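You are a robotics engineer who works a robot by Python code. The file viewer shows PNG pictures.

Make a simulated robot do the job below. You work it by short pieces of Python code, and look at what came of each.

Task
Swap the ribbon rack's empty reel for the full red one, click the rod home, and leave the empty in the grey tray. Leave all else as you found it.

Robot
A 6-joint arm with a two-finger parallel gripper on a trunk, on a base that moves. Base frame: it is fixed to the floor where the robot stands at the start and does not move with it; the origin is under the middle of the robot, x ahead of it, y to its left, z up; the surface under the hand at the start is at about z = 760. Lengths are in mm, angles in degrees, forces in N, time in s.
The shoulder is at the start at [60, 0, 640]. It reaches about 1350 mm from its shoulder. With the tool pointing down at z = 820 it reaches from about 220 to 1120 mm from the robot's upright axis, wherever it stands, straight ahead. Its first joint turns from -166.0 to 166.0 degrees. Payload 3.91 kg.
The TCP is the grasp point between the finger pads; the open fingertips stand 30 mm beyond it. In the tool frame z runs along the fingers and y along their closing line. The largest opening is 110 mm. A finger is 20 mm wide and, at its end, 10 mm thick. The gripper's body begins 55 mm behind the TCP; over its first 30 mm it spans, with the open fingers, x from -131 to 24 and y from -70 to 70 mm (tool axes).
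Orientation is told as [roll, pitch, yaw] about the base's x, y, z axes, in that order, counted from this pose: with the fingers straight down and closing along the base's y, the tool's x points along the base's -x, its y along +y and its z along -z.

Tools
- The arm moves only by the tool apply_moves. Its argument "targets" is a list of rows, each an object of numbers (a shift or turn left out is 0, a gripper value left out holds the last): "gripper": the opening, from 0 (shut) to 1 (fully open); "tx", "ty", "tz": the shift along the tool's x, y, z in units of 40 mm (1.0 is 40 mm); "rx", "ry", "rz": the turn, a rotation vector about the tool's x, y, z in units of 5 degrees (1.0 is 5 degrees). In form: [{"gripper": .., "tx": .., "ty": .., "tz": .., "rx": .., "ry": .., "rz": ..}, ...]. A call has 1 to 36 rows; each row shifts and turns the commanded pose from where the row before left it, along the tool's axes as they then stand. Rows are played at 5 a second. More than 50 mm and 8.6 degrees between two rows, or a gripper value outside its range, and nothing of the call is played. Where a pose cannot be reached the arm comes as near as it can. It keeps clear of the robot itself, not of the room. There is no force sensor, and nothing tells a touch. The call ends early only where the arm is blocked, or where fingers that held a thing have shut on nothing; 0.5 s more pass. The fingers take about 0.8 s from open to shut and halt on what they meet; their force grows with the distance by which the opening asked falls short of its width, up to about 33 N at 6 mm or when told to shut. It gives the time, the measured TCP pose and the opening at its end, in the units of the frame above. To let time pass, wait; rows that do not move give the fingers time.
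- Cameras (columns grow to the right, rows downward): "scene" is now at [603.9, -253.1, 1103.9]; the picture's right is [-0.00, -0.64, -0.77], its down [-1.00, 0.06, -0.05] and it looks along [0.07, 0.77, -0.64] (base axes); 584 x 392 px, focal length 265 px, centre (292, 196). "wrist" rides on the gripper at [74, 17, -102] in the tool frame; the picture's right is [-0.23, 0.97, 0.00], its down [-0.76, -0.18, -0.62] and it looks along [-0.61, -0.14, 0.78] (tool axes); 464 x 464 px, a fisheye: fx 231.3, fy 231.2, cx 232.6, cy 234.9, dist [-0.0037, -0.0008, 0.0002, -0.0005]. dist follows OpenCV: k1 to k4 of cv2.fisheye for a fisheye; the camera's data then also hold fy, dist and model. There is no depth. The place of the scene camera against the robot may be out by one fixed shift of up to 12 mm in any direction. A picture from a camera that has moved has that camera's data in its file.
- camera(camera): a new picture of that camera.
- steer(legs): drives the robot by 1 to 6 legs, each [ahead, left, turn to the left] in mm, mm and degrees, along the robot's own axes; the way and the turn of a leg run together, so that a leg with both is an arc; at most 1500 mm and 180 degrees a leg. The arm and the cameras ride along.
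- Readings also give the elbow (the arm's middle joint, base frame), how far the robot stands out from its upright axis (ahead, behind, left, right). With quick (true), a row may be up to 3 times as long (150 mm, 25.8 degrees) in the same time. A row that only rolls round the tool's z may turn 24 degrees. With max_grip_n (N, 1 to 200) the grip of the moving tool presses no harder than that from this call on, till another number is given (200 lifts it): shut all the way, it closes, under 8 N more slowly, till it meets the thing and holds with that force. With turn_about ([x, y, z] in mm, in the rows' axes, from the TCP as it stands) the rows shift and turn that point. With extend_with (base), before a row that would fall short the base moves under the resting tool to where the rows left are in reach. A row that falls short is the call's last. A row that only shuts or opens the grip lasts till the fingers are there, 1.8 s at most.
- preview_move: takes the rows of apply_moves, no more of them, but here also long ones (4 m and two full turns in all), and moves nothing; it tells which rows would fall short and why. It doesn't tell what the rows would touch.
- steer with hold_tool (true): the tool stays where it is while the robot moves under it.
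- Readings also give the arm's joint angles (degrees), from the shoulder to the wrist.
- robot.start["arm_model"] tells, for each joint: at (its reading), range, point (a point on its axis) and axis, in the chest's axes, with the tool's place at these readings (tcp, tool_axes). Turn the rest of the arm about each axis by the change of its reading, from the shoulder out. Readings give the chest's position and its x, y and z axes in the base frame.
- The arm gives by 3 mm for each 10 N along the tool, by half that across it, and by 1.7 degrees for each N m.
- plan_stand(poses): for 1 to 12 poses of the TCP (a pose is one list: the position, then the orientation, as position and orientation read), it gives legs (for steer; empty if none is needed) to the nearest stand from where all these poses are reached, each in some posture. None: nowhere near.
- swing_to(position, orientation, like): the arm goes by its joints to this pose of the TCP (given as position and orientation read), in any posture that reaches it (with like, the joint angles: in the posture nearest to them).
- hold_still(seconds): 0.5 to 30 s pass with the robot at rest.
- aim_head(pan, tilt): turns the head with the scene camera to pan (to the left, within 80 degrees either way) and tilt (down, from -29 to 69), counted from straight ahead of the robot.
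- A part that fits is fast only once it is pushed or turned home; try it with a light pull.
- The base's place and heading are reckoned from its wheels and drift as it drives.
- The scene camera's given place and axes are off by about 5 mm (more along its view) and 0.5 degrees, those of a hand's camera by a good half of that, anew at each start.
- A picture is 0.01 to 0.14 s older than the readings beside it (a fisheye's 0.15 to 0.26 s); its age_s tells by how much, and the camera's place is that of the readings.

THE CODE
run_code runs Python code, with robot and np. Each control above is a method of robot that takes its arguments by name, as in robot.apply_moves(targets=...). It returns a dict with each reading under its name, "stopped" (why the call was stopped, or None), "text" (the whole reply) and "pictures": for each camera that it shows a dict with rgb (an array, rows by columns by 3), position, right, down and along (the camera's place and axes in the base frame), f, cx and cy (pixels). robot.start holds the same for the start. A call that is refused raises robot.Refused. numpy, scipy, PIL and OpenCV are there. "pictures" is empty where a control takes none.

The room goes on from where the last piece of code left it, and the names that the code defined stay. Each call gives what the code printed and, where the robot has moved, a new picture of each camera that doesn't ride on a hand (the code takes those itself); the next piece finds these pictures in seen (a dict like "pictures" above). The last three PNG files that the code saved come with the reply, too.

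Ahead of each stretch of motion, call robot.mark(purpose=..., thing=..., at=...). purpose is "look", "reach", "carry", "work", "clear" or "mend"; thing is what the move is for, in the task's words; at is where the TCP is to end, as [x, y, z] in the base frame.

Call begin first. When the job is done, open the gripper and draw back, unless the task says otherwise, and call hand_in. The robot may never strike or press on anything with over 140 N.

Request:
begin()

```text
The code runs in /workdir/runs/start0.
t: 0.0
position: [485.2, -334.2, 1041.3]
orientation: [0.0, 0.0, -0.1]
finger_gap: 110.0
joint angles: [38.0, -5.5, 0.0, 99.1, 0.0, 86.3, -38.0]
elbow: [50.2, 5.4, 1236.8]
robot x, y, heading: [-0.0, -2.4, -0.2]
stands out: [619.0, 305.0, 305.0, 403.0]
chest position: [62.4, 0.2, 640.0]
chest axes: [[1.0, 0.0, -0.0022], [0.0, 1.0, 0.001], [0.0022, -0.001, 1.0]]
head pan, tilt: [50.4, -4.2]
at 0 s; pictures: scene
```

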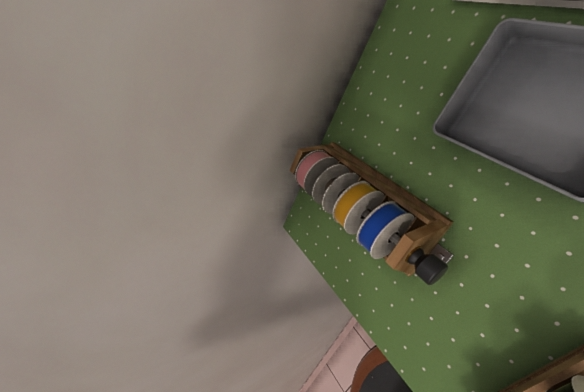

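```python
import cv2, json
from PIL import Image
s=robot.start
for k,v in s.items():
    if k!='pictures': print(k,':',v)
for k,p in s['pictures'].items():
    print(k,{a:b for a,b in p.items() if a!='rgb'})
w=robot.camera(camera='wrist')
print(w['text'])
W0=w['pictures']['wrist']; print({a:b for a,b in W0.items() if a!='rgb'})
S0=robot.camera(camera='scene')['pictures']['scene']
def save(p,name,k=2):
    im=Image.fromarray(p['rgb'] if isinstance(p,dict) else p); im.resize((im.width*k,im.height*k),Image.LANCZOS).save(name)
save(W0,'w0.png'); save(S0,'s0.png',3)
```

```text
stopped : None
text : t: 0.0
position: [485.2, -334.2, 1041.3]
orientation: [0.0, 0.0, -0.1]
finger_gap: 110.0
joint angles: [38.0, -5.5, 0.0, 99.1, 0.0, 86.3, -38.0]
elbow: [50.2, 5.4, 1236.8]
robot x, y, heading: [-0.0, -2.4, -0.2]
stands out: [619.0, 305.0, 305.0, 403.0]
chest position: [62.4, 0.2, 640.0]
chest axes: [[1.0, 0.0, -0.0022], [0.0, 1.0, 0.001], [0.0022, -0.001, 1.0]]
head pan, tilt: [50.4, -4.2]
t : 0.0
position : [485.2, -334.2, 1041.3]
orientation : [0.0, 0.0, -0.1]
finger_gap : 110.0
joint angles : [38.0, -5.5, 0.0, 99.1, 0.0, 86.3, -38.0]
elbow : [50.2, 5.4, 1236.8]
robot x, y, heading : [-0.0, -2.4, -0.2]
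stands out : [619.0, 305.0, 305.0, 403.0]
chest position : [62.4, 0.2, 640.0]
chest axes : [[1.0, 0.0, -0.0022], [0.0, 1.0, 0.001], [0.0022, -0.001, 1.0]]
head pan, tilt : [50.4, -4.2]
arm_model : {'at': [38.05, -5.54, 0.0, 99.08, -0.02, 86.33, -38.04], 'range': [[-164.0, 164.0], [-84.0, 118.0], [0.0, 0.0], [2.0, 147.0], [-164.0, 164.0], [-115.0, 115.0], [-172.0, 172.0]], 'point': [[-1.1, 0.5, -149.3], [-1.4, 0.6, 0.7], [-15.3, 11.4, 177.6], [-11.6, 8.2, 595.1], [128.2, -101.3, 630.9], [420.7, -330.2, 608.8], [421.0, -330.4, 538.8]], 'axis': [[0.0022, -0.001, -1.0], [0.6163, 0.7875, 0.0006], [0.0, 0.0, 0.0], [0.6163, 0.7875, 0.0006], [0.7861, -0.6152, -0.0593], [0.6163, 0.7875, 0.0002], [0.0038, -0.0028, -1.0]], 'slides': [False, False, False, False, False, False, False], 'tcp': [421.5, -330.8, 403.8], 'tool_axes': [[-1.0, 0.0002, -0.0038], [0.0002, 1.0, -0.0028], [0.0038, -0.0028, -1.0]]}
scene {'position': array([ 603.9, -253.1, 1103.9]), 'right': array([-6.000e-04, -6.383e-01, -7.698e-01]), 'down': array([-0.9973,  0.057 , -0.0464]), 'along': array([ 0.0735,  0.7677, -0.6366]), 'f': 265.3, 'cx': 292.0, 'cy': 196.0, 'age_s': 0.096}
wrist {'position': array([ 412.7, -316.1, 1141.3]), 'right': array([ 0.2263,  0.9741, -0.0016]), 'down': array([ 0.7622, -0.176 ,  0.623 ]), 'along': array([ 0.6066, -0.1422, -0.7822]), 'f': 231.3, 'cx': 232.6, 'cy': 234.9, 'fy': 231.2, 'dist': array([-0.0037, -0.0008,  0.0002, -0.0005]), 'model': 'fisheye', 'age_s': 0.238}
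taken
{'position': array([ 412.7, -316.1, 1141.3]), 'right': array([ 0.2263,  0.9741, -0.0016]), 'down': array([ 0.7622, -0.176 ,  0.623 ]), 'along': array([ 0.6066, -0.1422, -0.7822]), 'f': 231.3, 'cx': 232.6, 'cy': 234.9, 'fy': 231.2, 'dist': array([-0.0037, -0.0008,  0.0002, -0.0005]), 'model': 'fisheye', 'age_s': 0.238}
at 0 s; pictures: w0.png, s0.png
```

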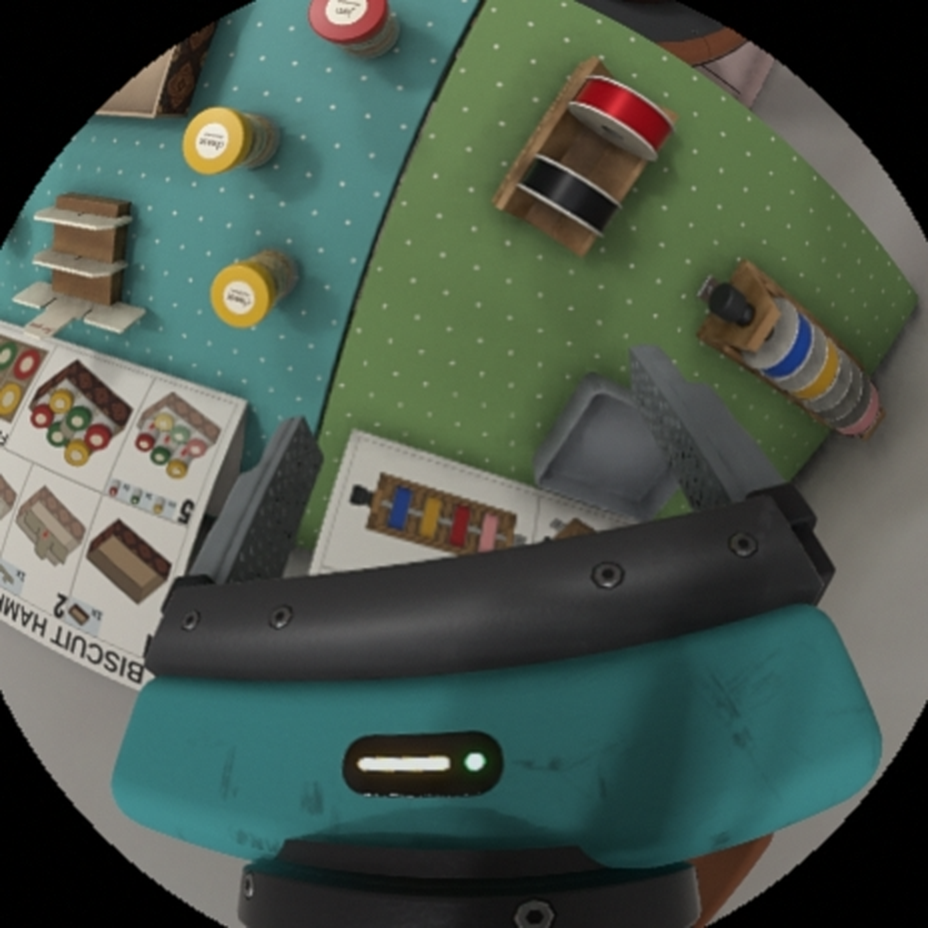

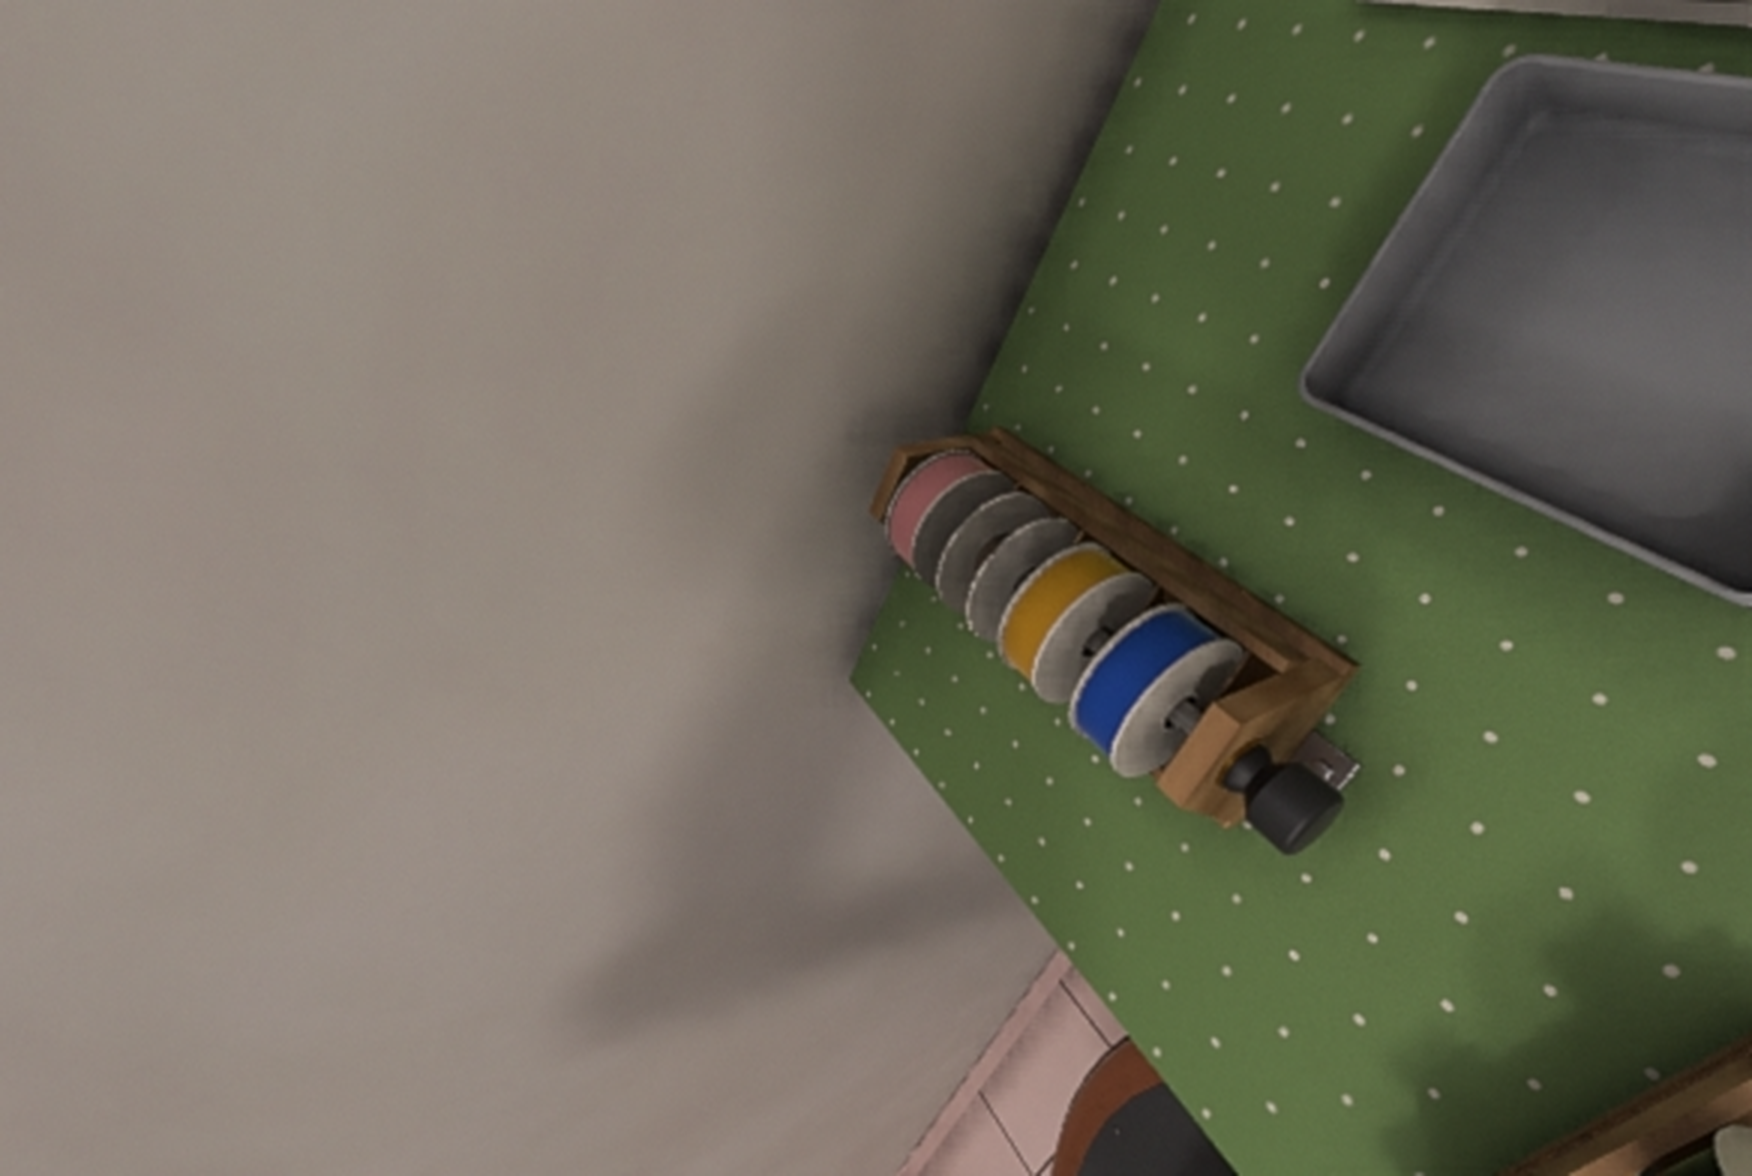

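```python
def proj(p,P):
    P=np.asarray(P,float); d=P-p['position']
    x=d@p['right']; y=d@p['down']; z=d@p['along']
    if p.get('model')=='fisheye':
        r=np.hypot(x,y); th=np.arctan2(r,z); k=p['dist']
        td=th*(1+k[0]*th**2+k[1]*th**4+k[2]*th**6+k[3]*th**8)
        r=np.maximum(r,1e-9)
        return np.stack([p['cx']+p['f']*td*x/r,p['cy']+p['fy']*td*y/r],-1)
    z=np.where(z>1e-6,z,1e-6)
    return np.stack([p['cx']+p['f']*x/z,p['cy']+p['f']*y/z],-1)
def ray(p,u,v):
    if p.get('model')=='fisheye':
        a=(u-p['cx'])/p['f']; b=(v-p['cy'])/p['fy']; td=np.hypot(a,b); th=td; k=p['dist']
        for _ in range(20): th=td/(1+k[0]*th**2+k[1]*th**4+k[2]*th**6+k[3]*th**8)
        d=np.array([np.sin(th)*a/td,np.sin(th)*b/td,np.cos(th)])
    else:
        d=np.array([(u-p['cx'])/p['f'],(v-p['cy'])/p['f'],1.]); d/=np.linalg.norm(d)
    return d[0]*p['right']+d[1]*p['down']+d[2]*p['along']
def onz(p,u,v,z=760):
    r=ray(p,u,v); return p['position']+r*(z-p['position'][2])/r[2]
def tri(obs):
    A=np.zeros((3,3));b=np.zeros(3);L=[]
    for p,u,v in obs:
        r=ray(p,u,v);r/=np.linalg.norm(r);M=np.eye(3)-np.outer(r,r);A+=M;b+=M@p['position'];L.append((M,p['position']))
    X=np.linalg.solve(A,b); return X,[round(float(np.linalg.norm(M@(X-o))),1) for M,o in L]
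def topmap(p,z=760,x0=100,x1=1000,y0=-700,y1=400,s=1.0):
    xs=np.arange(x1,x0,-1/s); ys=np.arange(y1,y0,-1/s)
    X,Y=np.meshgrid(xs,ys,indexing='ij'); uv=proj(p,np.stack([X,Y,np.full_like(X,z)],-1)).astype(np.float32)
    im=cv2.remap(p['rgb'],uv[...,0],uv[...,1],cv2.INTER_CUBIC)
    for x in range(int(np.ceil(x0/100))*100,x1,100):
        r=int((x1-x)*s); cv2.line(im,(0,r),(im.shape[1],r),(255,255,0),1); cv2.putText(im,str(x),(2,r-2),0,0.5,(255,255,0))
    for y in range(int(np.ceil(y0/100))*100,y1,100):
        c=int((y1-y)*s); cv2.line(im,(c,0),(c,im.shape[0]),(255,255,0),1); cv2.putText(im,str(y),(c+2,14),0,0.5,(255,255,0))
    return im
np.set_printoptions(precision=2,suppress=True)
save(topmap(W0),'mw.png',1); save(topmap(S0),'ms.png',1)
print('knob',tri([(S0,1295/3,808/3),(W0,730/2,303/2)]))
print('corner',tri([(S0,850/3,680/3),(W0,918/2,298/2)]))
print('tray corner',tri([(S0,1302/3,385/3),(W0,700/2,440/2)]))
print('bracket',tri([(S0,1358/3,768/3),(W0,699/2,293/2)]))
```

```text
knob (array([ 548.08, -129.75,  813.21]), [0.0, 0.0])
corner (array([579.91, 203.33, 751.  ]), [0.9, 0.9])
tray corner (array([ 704.96, -132.42,  785.58]), [5.4, 5.4])
bracket (array([ 557.  , -132.14,  759.54]), [0.9, 0.9])
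at 0 s; pictures: mw.png, ms.png
```

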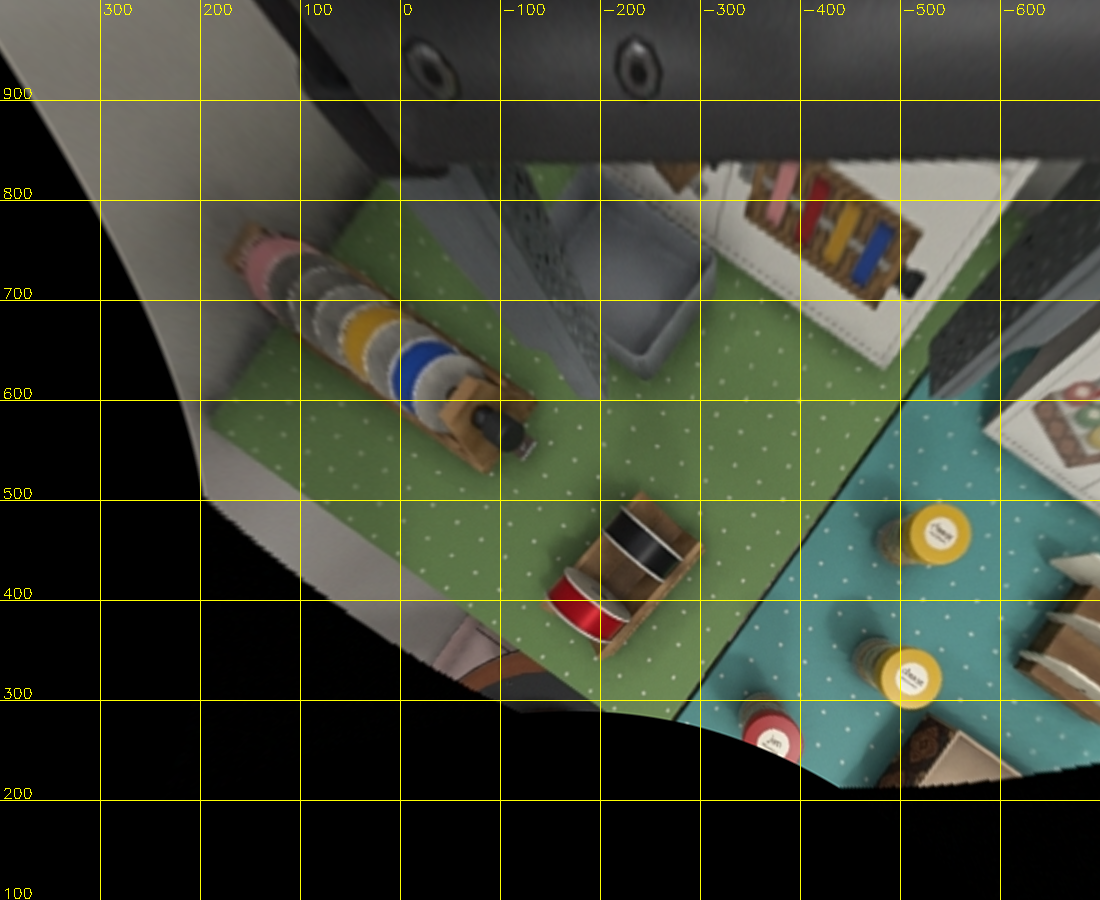

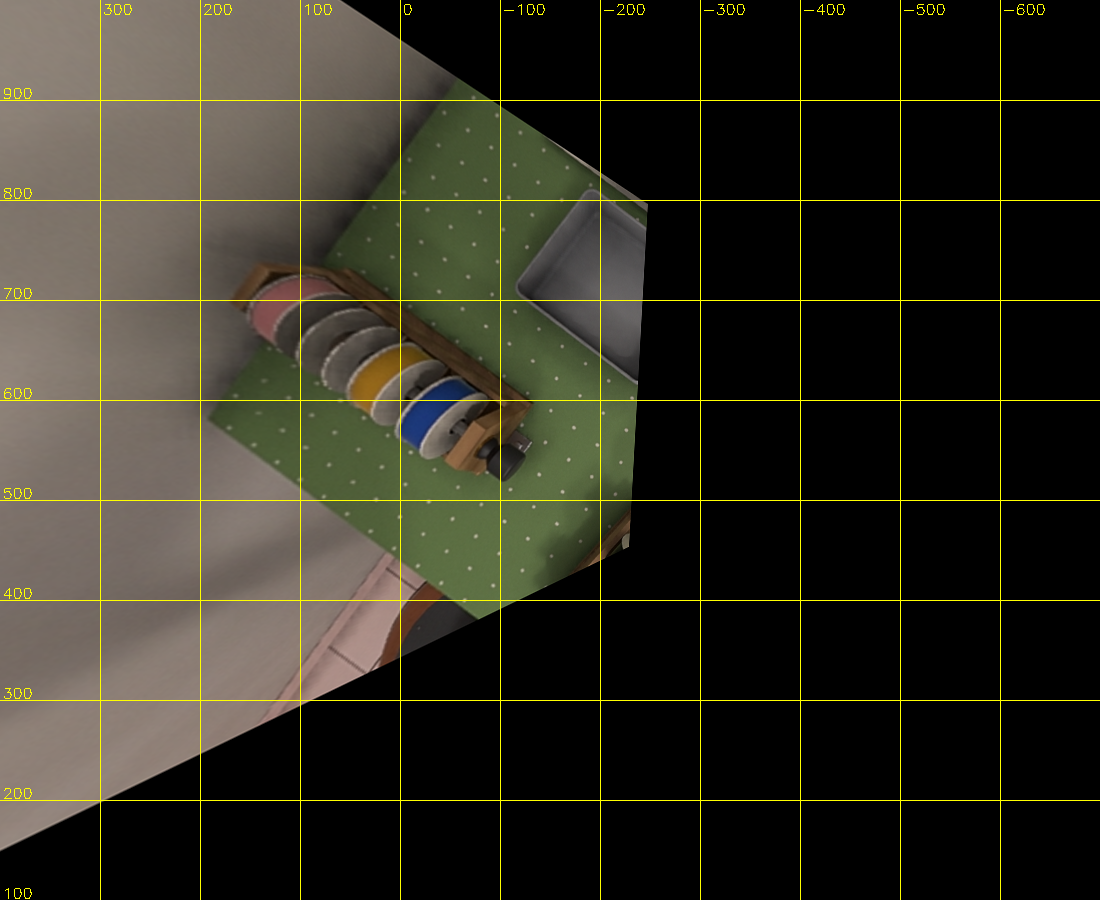

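```python
robot.mark(purpose='look',thing='ribbon rack card and grey tray',at=[485,-334,1041])
r=robot.aim_head(pan=-5,tilt=-29)
print(r['text'])
S1=r['pictures'].get('scene') or robot.camera(camera='scene')['pictures']['scene']
print({a:b for a,b in S1.items() if a!='rgb'})
save(S1,'s1.png',3)
```

```text
t: 1.6
position: [485.3, -334.3, 1040.9]
orientation: [0.0, 0.1, -0.1]
finger_gap: 110.0
joint angles: [38.1, -5.5, 0.0, 99.1, 0.0, 86.4, -38.0]
elbow: [50.3, 5.9, 1235.9]
robot x, y, heading: [-0.0, -2.4, -0.2]
stands out: [649.0, 305.0, 305.0, 403.0]
chest position: [62.4, 0.2, 640.0]
chest axes: [[1.0, 0.0, -0.0022], [0.0, 1.0, 0.001], [0.0022, -0.001, 1.0]]
head pan, tilt: [-4.9, -28.6]
{'position': array([ 643.8, -339.8, 1089. ]), 'right': array([ 0.  , -1.  ,  0.09]), 'down': array([-0.88, -0.04, -0.48]), 'along': array([ 0.48, -0.07, -0.88]), 'f': 265.3, 'cx': 292.0, 'cy': 196.0, 'age_s': 0.103}
at 2 s; pictures: scene, s1.png
```

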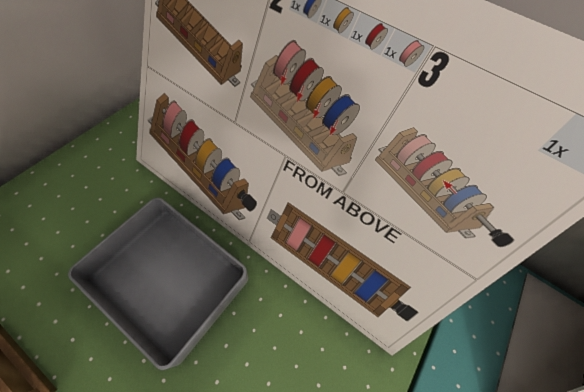

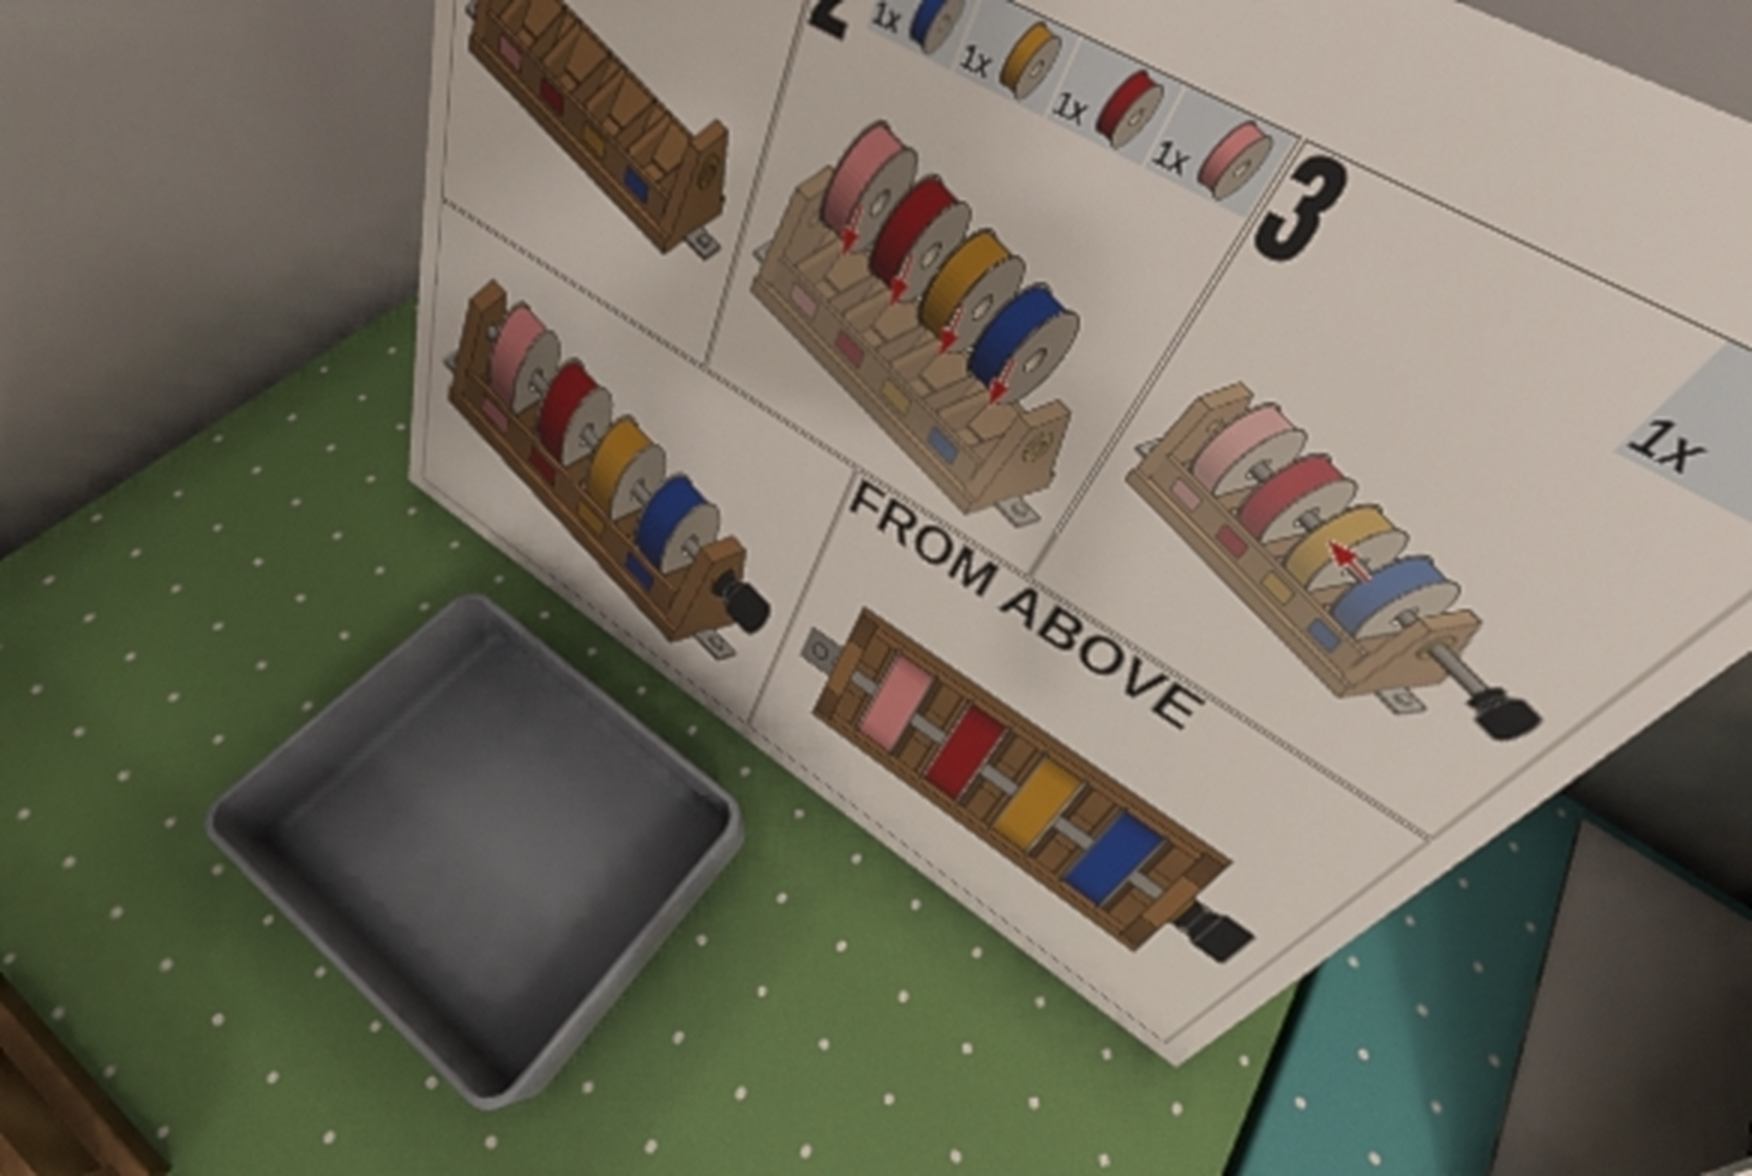

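```python
robot.mark(purpose='look',thing='ribbon rack and full red reel',at=[485,-334,1041])
r=robot.aim_head(pan=32,tilt=12)
print(r['text'])
S2=robot.camera(camera='scene')['pictures']['scene']
print({a:b for a,b in S2.items() if a!='rgb'})
W1=robot.camera(camera='wrist')['pictures']['wrist']
save(S2,'s2.png',3)
```

```text
t: 3.1
position: [485.3, -334.3, 1040.9]
orientation: [0.0, 0.1, -0.1]
finger_gap: 110.0
joint angles: [38.1, -5.5, 0.0, 99.1, 0.0, 86.4, -38.0]
elbow: [50.3, 5.9, 1235.9]
robot x, y, heading: [-0.0, -2.4, -0.2]
stands out: [606.0, 305.0, 305.0, 403.0]
chest position: [62.4, 0.2, 640.0]
chest axes: [[1.0, 0.0, -0.0022], [0.0, 1.0, 0.001], [0.0022, -0.001, 1.0]]
head pan, tilt: [31.9, 12.0]
{'position': array([ 573.7, -275.6, 1077.5]), 'right': array([-0.  , -0.85, -0.53]), 'down': array([-0.98, -0.11,  0.18]), 'along': array([-0.21,  0.52, -0.83]), 'f': 265.3, 'cx': 292.0, 'cy': 196.0, 'age_s': 0.073}
at 3 s; pictures: scene, s2.png
```

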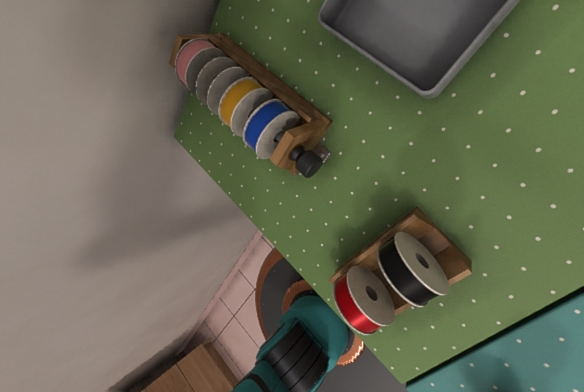

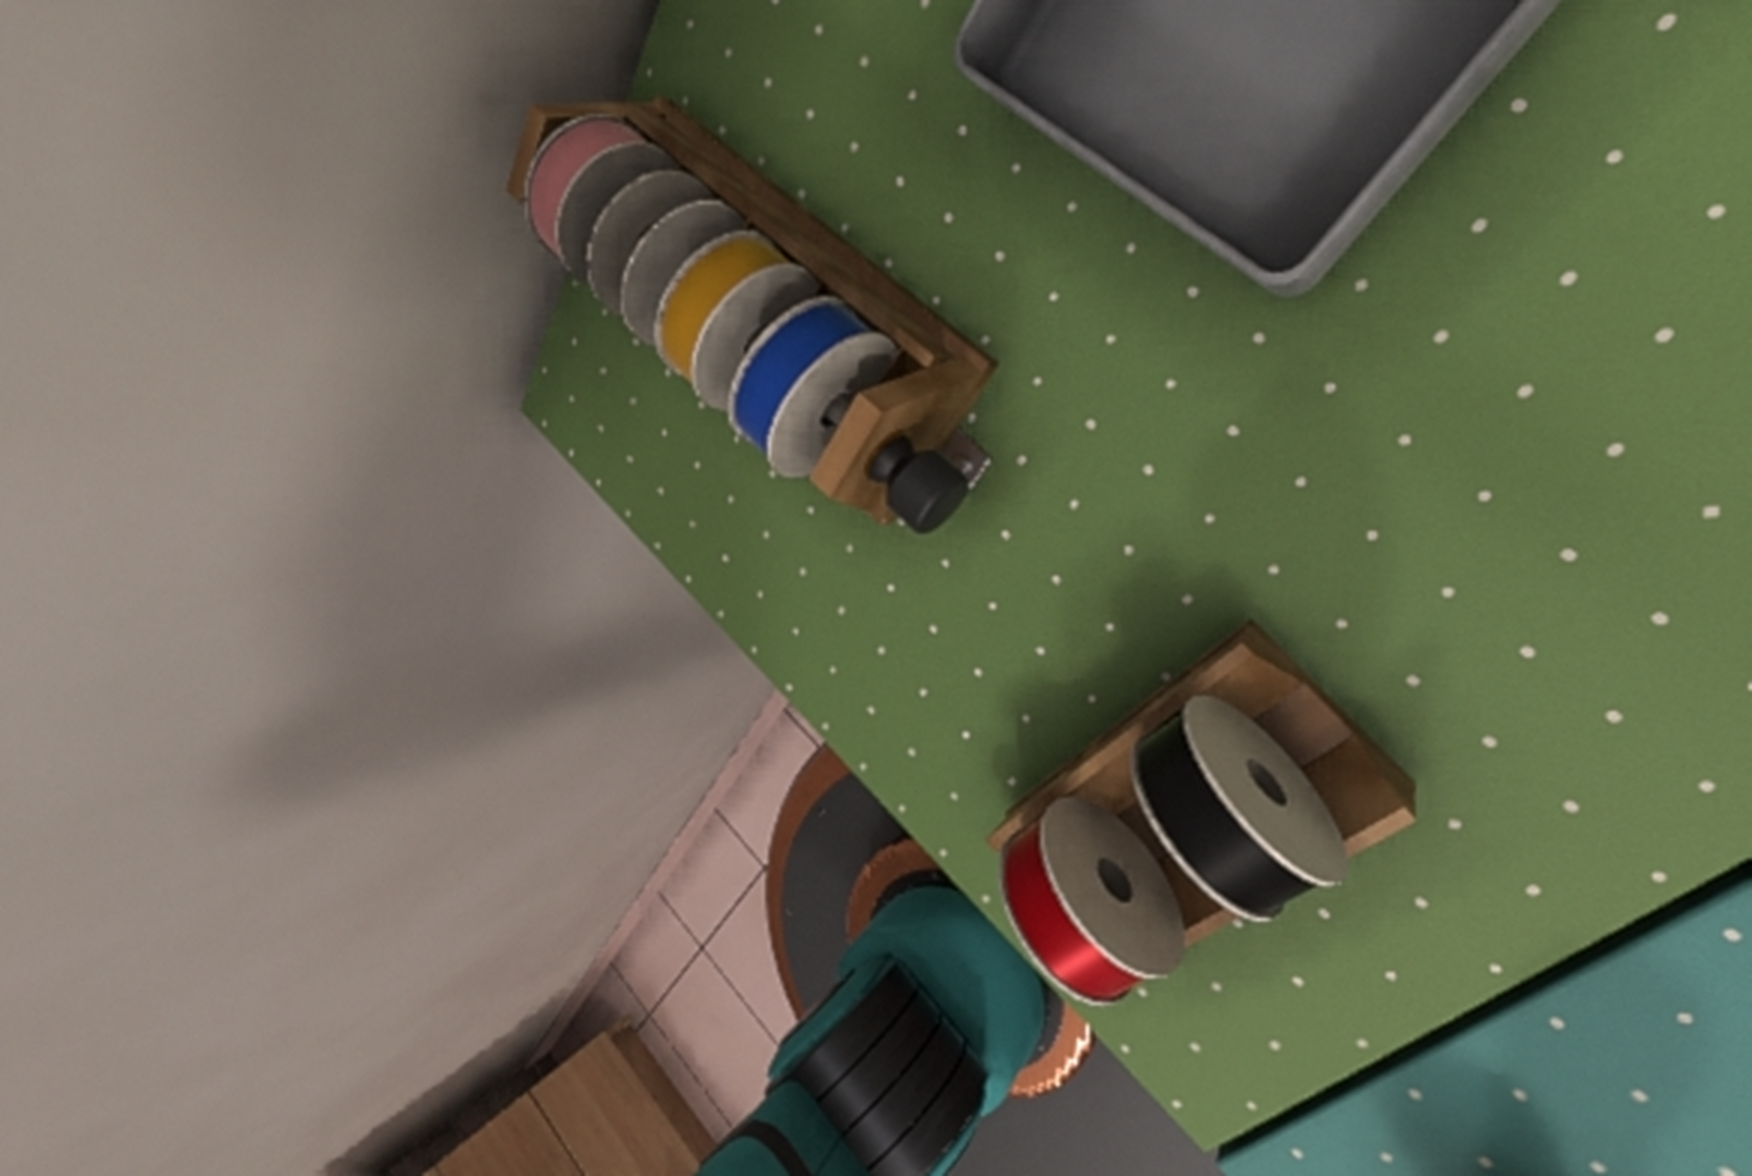

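```python
from scipy import ndimage as ndi, optimize as opt
from scipy.spatial.transform import Rotation as Rot
def avgpic(cam,n=4):
    ps=[robot.camera(camera=cam)['pictures'][cam] for _ in range(n)]
    p=dict(ps[-1]); p['rgb']=np.clip(np.mean([q['rgb'].astype(float) for q in ps],0)+.5,0,255).astype(np.uint8); return p
W1=avgpic('wrist'); S2=avgpic('scene')
def dots(p,win=9):
    im=p['rgb'].astype(np.float32); med=cv2.medianBlur(p['rgb'],2*win+1).astype(np.float32)
    green=(med[...,1]>med[...,0]*1.08)&(med[...,1]>med[...,2]*1.3)
    d=(im-med)[...,[0,2]].mean(-1); d=ndi.gaussian_filter(d,0.6)
    lab,n=ndi.label(d>14); out=[]
    for i,sl in enumerate(ndi.find_objects(lab)):
        m=lab[sl]==i+1; h,w=m.shape
        if h>win*1.4 or w>win*1.4 or m.sum()<2: continue
        y0,y1,x0,x1=sl[0].start-2,sl[0].stop+2,sl[1].start-2,sl[1].stop+2
        if y0<0 or x0<0 or y1>im.shape[0] or x1>im.shape[1]: continue
        if not green[y0:y1,x0:x1].all(): continue
        pa=im[y0:y1,x0:x1]; b=np.concatenate([pa[0],pa[-1],pa[:,0],pa[:,-1]])
        if not ((b[:,1]>b[:,0]*1.03)&(b[:,1]>b[:,2]*1.2)).all(): continue
        ww=np.clip(d[y0:y1,x0:x1]-5,0,None); yy,xx=np.mgrid[y0:y1,x0:x1]
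        out.append([(ww*xx).sum()/ww.sum(),(ww*yy).sum()/ww.sum()])
    return np.array(out)
a=np.radians(54.7); U=np.array([np.cos(a),np.sin(a),0]); V=np.array([np.sin(a),-np.cos(a),0]); Z=np.array([0,0,1.])
img=np.full((1100,1300,3),255,np.uint8)
for p,c in [(W1,(255,0,0)),(S0,(0,160,0)),(S1,(0,0,255)),(S2,(0,0,0))]:
    D=dots(p); p['dots']=D; print(len(D))
    for q in D:
        P=onz(p,*q); cv2.circle(img,(int((520-P@U)*2),int((850-P@V)*2)),3,c,-1)
save(img,'dots.png',1)
```

```text
109
96
73
109
at 3 s; pictures: dots.png
```

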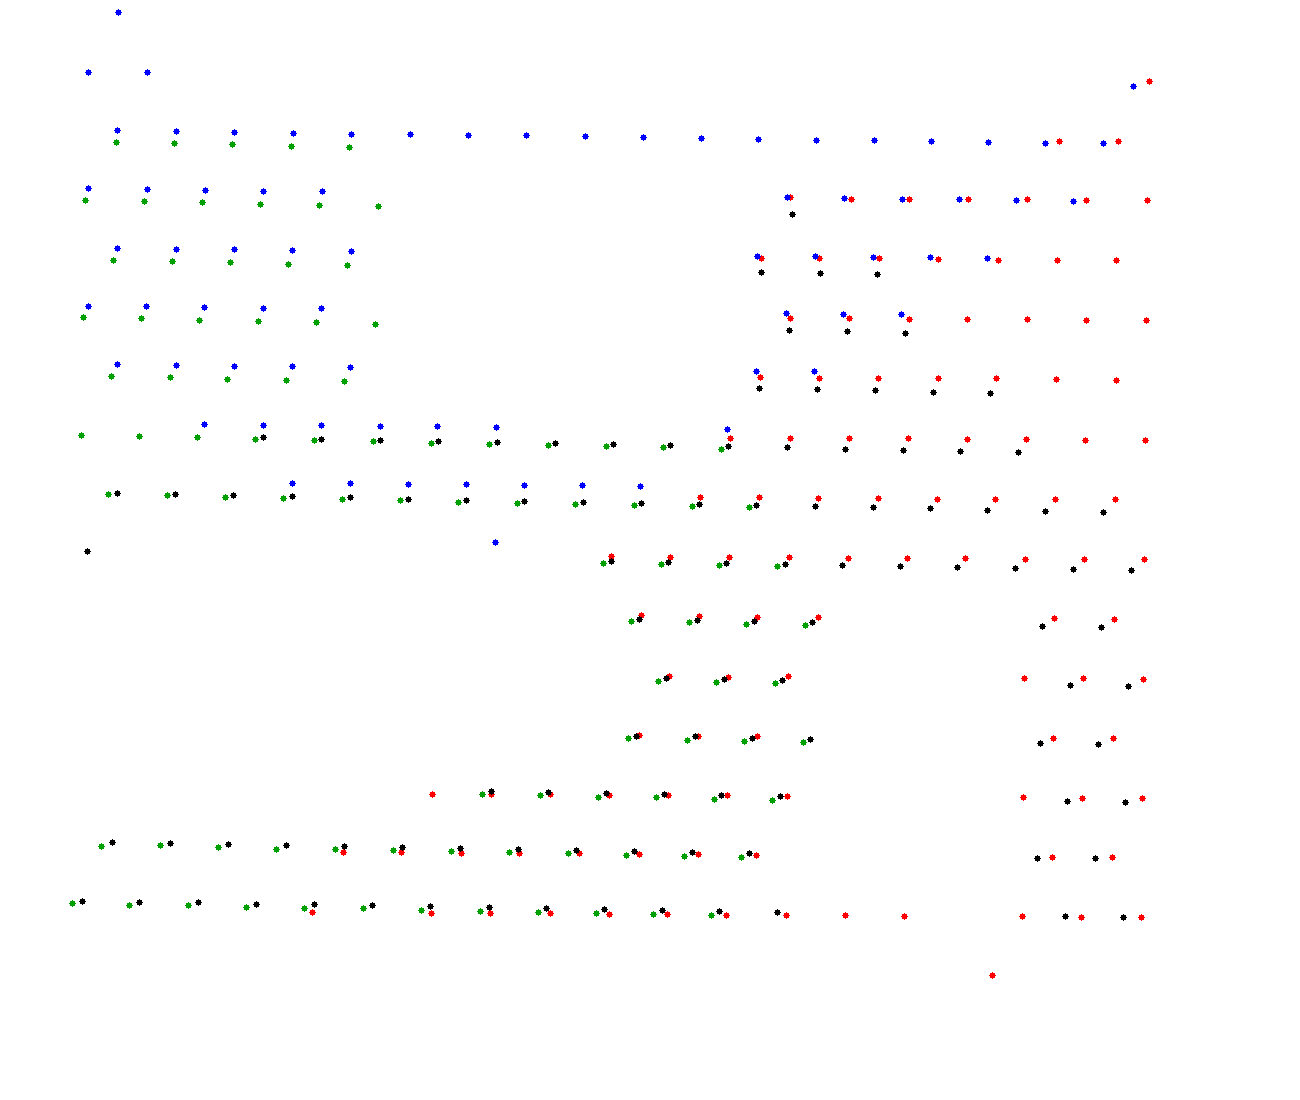

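```python
# lattice frame L: x = -U (right), y = V, z up; dots at ((i+0.5*(j%2))*pit, j*pit)
PIT=30.0
def Lmat(T):  # T=[x,y,z,ang]
    c,s=np.cos(np.radians(T[3])),np.sin(np.radians(T[3])); return np.array([[c,-s,0],[s,c,0],[0,0,1.]]),np.array(T[:3])
o=U*(520-669/2)+V*(850-676/2); T=np.array([o[0],o[1],760,54.7-180-0.3])
def snap(Pl):
    j=np.round(Pl[:,1]/PIT); off=0.5*(j%2); i=np.round(Pl[:,0]/PIT-off); return np.stack([(i+off)*PIT,j*PIT,0*j],1)
def toL(p,T):
    R,o=Lmat(T); q=dict(p); q['position']=R.T@(p['position']-o)
    M=np.stack([p['right'],p['down'],p['along']],1); u,_,vt=np.linalg.svd(M); M=R.T@(u@vt)
    q['right'],q['down'],q['along']=M.T; return q
def adj(p,x):
    q=dict(p); R=Rot.from_rotvec(np.radians(x[3:6])).as_matrix(); q['position']=p['position']+x[:3]
    for k in('right','down','along'): q[k]=R@p[k]
    return q
def resect(p,T,x0=None,verb=True):
    q=toL(p,T); D=p['dots'] if 'dots' in p else dots(p); x=np.zeros(6) if x0 is None else np.array(x0,float)
    for it in range(4):
        qq=adj(q,x); Pl=np.array([onz(qq,*d,z=0) for d in D]); G=snap(Pl)
        ok=np.linalg.norm(Pl-G,axis=1)<(12 if it<2 else 2.0)
        f=lambda x:(proj(adj(q,x),G[ok])-D[ok]).ravel()
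        x=opt.least_squares(f,x,loss='soft_l1',f_scale=.5).x
    out=adj(q,x); out['G']=G[ok]; out['D']=D[ok]; out['raw']=p; out['x']=x
    if verb: print(ok.sum(),'of',len(D),'rms',round(float(np.sqrt(np.mean(f(x)**2))),2),'adj',x,'pos',out['position'])
    return out
w1,s0,s1,s2=[resect(p,T) for p in (W1,S0,S1,S2)]
def crop(p,x0,y0,x1,y1,k,name=None,gam=0.8,grid=10):
    im=p['rgb']; M=np.array([[k,0,(0.5-x0)*k-0.5],[0,k,(0.5-y0)*k-0.5]],float)
    o=cv2.warpAffine(im,M,((x1-x0)*k,(y1-y0)*k),flags=cv2.INTER_CUBIC)
    o=(255*(o/255.)**gam).astype(np.uint8)
    for x in range(-(-x0//grid)*grid,x1,grid):
        c=int((x-x0+.5)*k); cv2.line(o,(c,0),(c,8),(255,255,0)); cv2.putText(o,str(x),(c-12,20),0,.4,(255,255,0))
    for y in range(-(-y0//grid)*grid,y1,grid):
        c=int((y-y0+.5)*k); cv2.line(o,(0,c),(8,c),(255,255,0)); cv2.putText(o,str(y),(10,c+4),0,.4,(255,255,0))
    if name: save(o,name,1)
    return o
crop(s0,280,130,470,300,7,'c0.png'); crop(s2,315,195,485,345,7,'c2.png'); crop(w1,235,15,455,230,6,'cw.png')
```

```text
108 of 109 rms 0.22 adj [ 5.    1.83  2.23 -0.21  0.43  0.08] pos [209.93  10.61 383.23]
96 of 96 rms 0.25 adj [ 3.38  7.63  9.86 -0.07 -0.09  1.01] pos [ 45.81 134.97 353.76]
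73 of 73 rms 0.32 adj [ 0.84  0.37 13.39 -0.11 -0.45  0.3 ] pos [ 90.54 210.63 342.39]
109 of 109 rms 0.36 adj [ 0.92  7.43 10.96 -0.23 -0.23  0.8 ] pos [ 79.22 123.31 328.46]
at 3 s; pictures: c0.png, c2.png, cw.png
```

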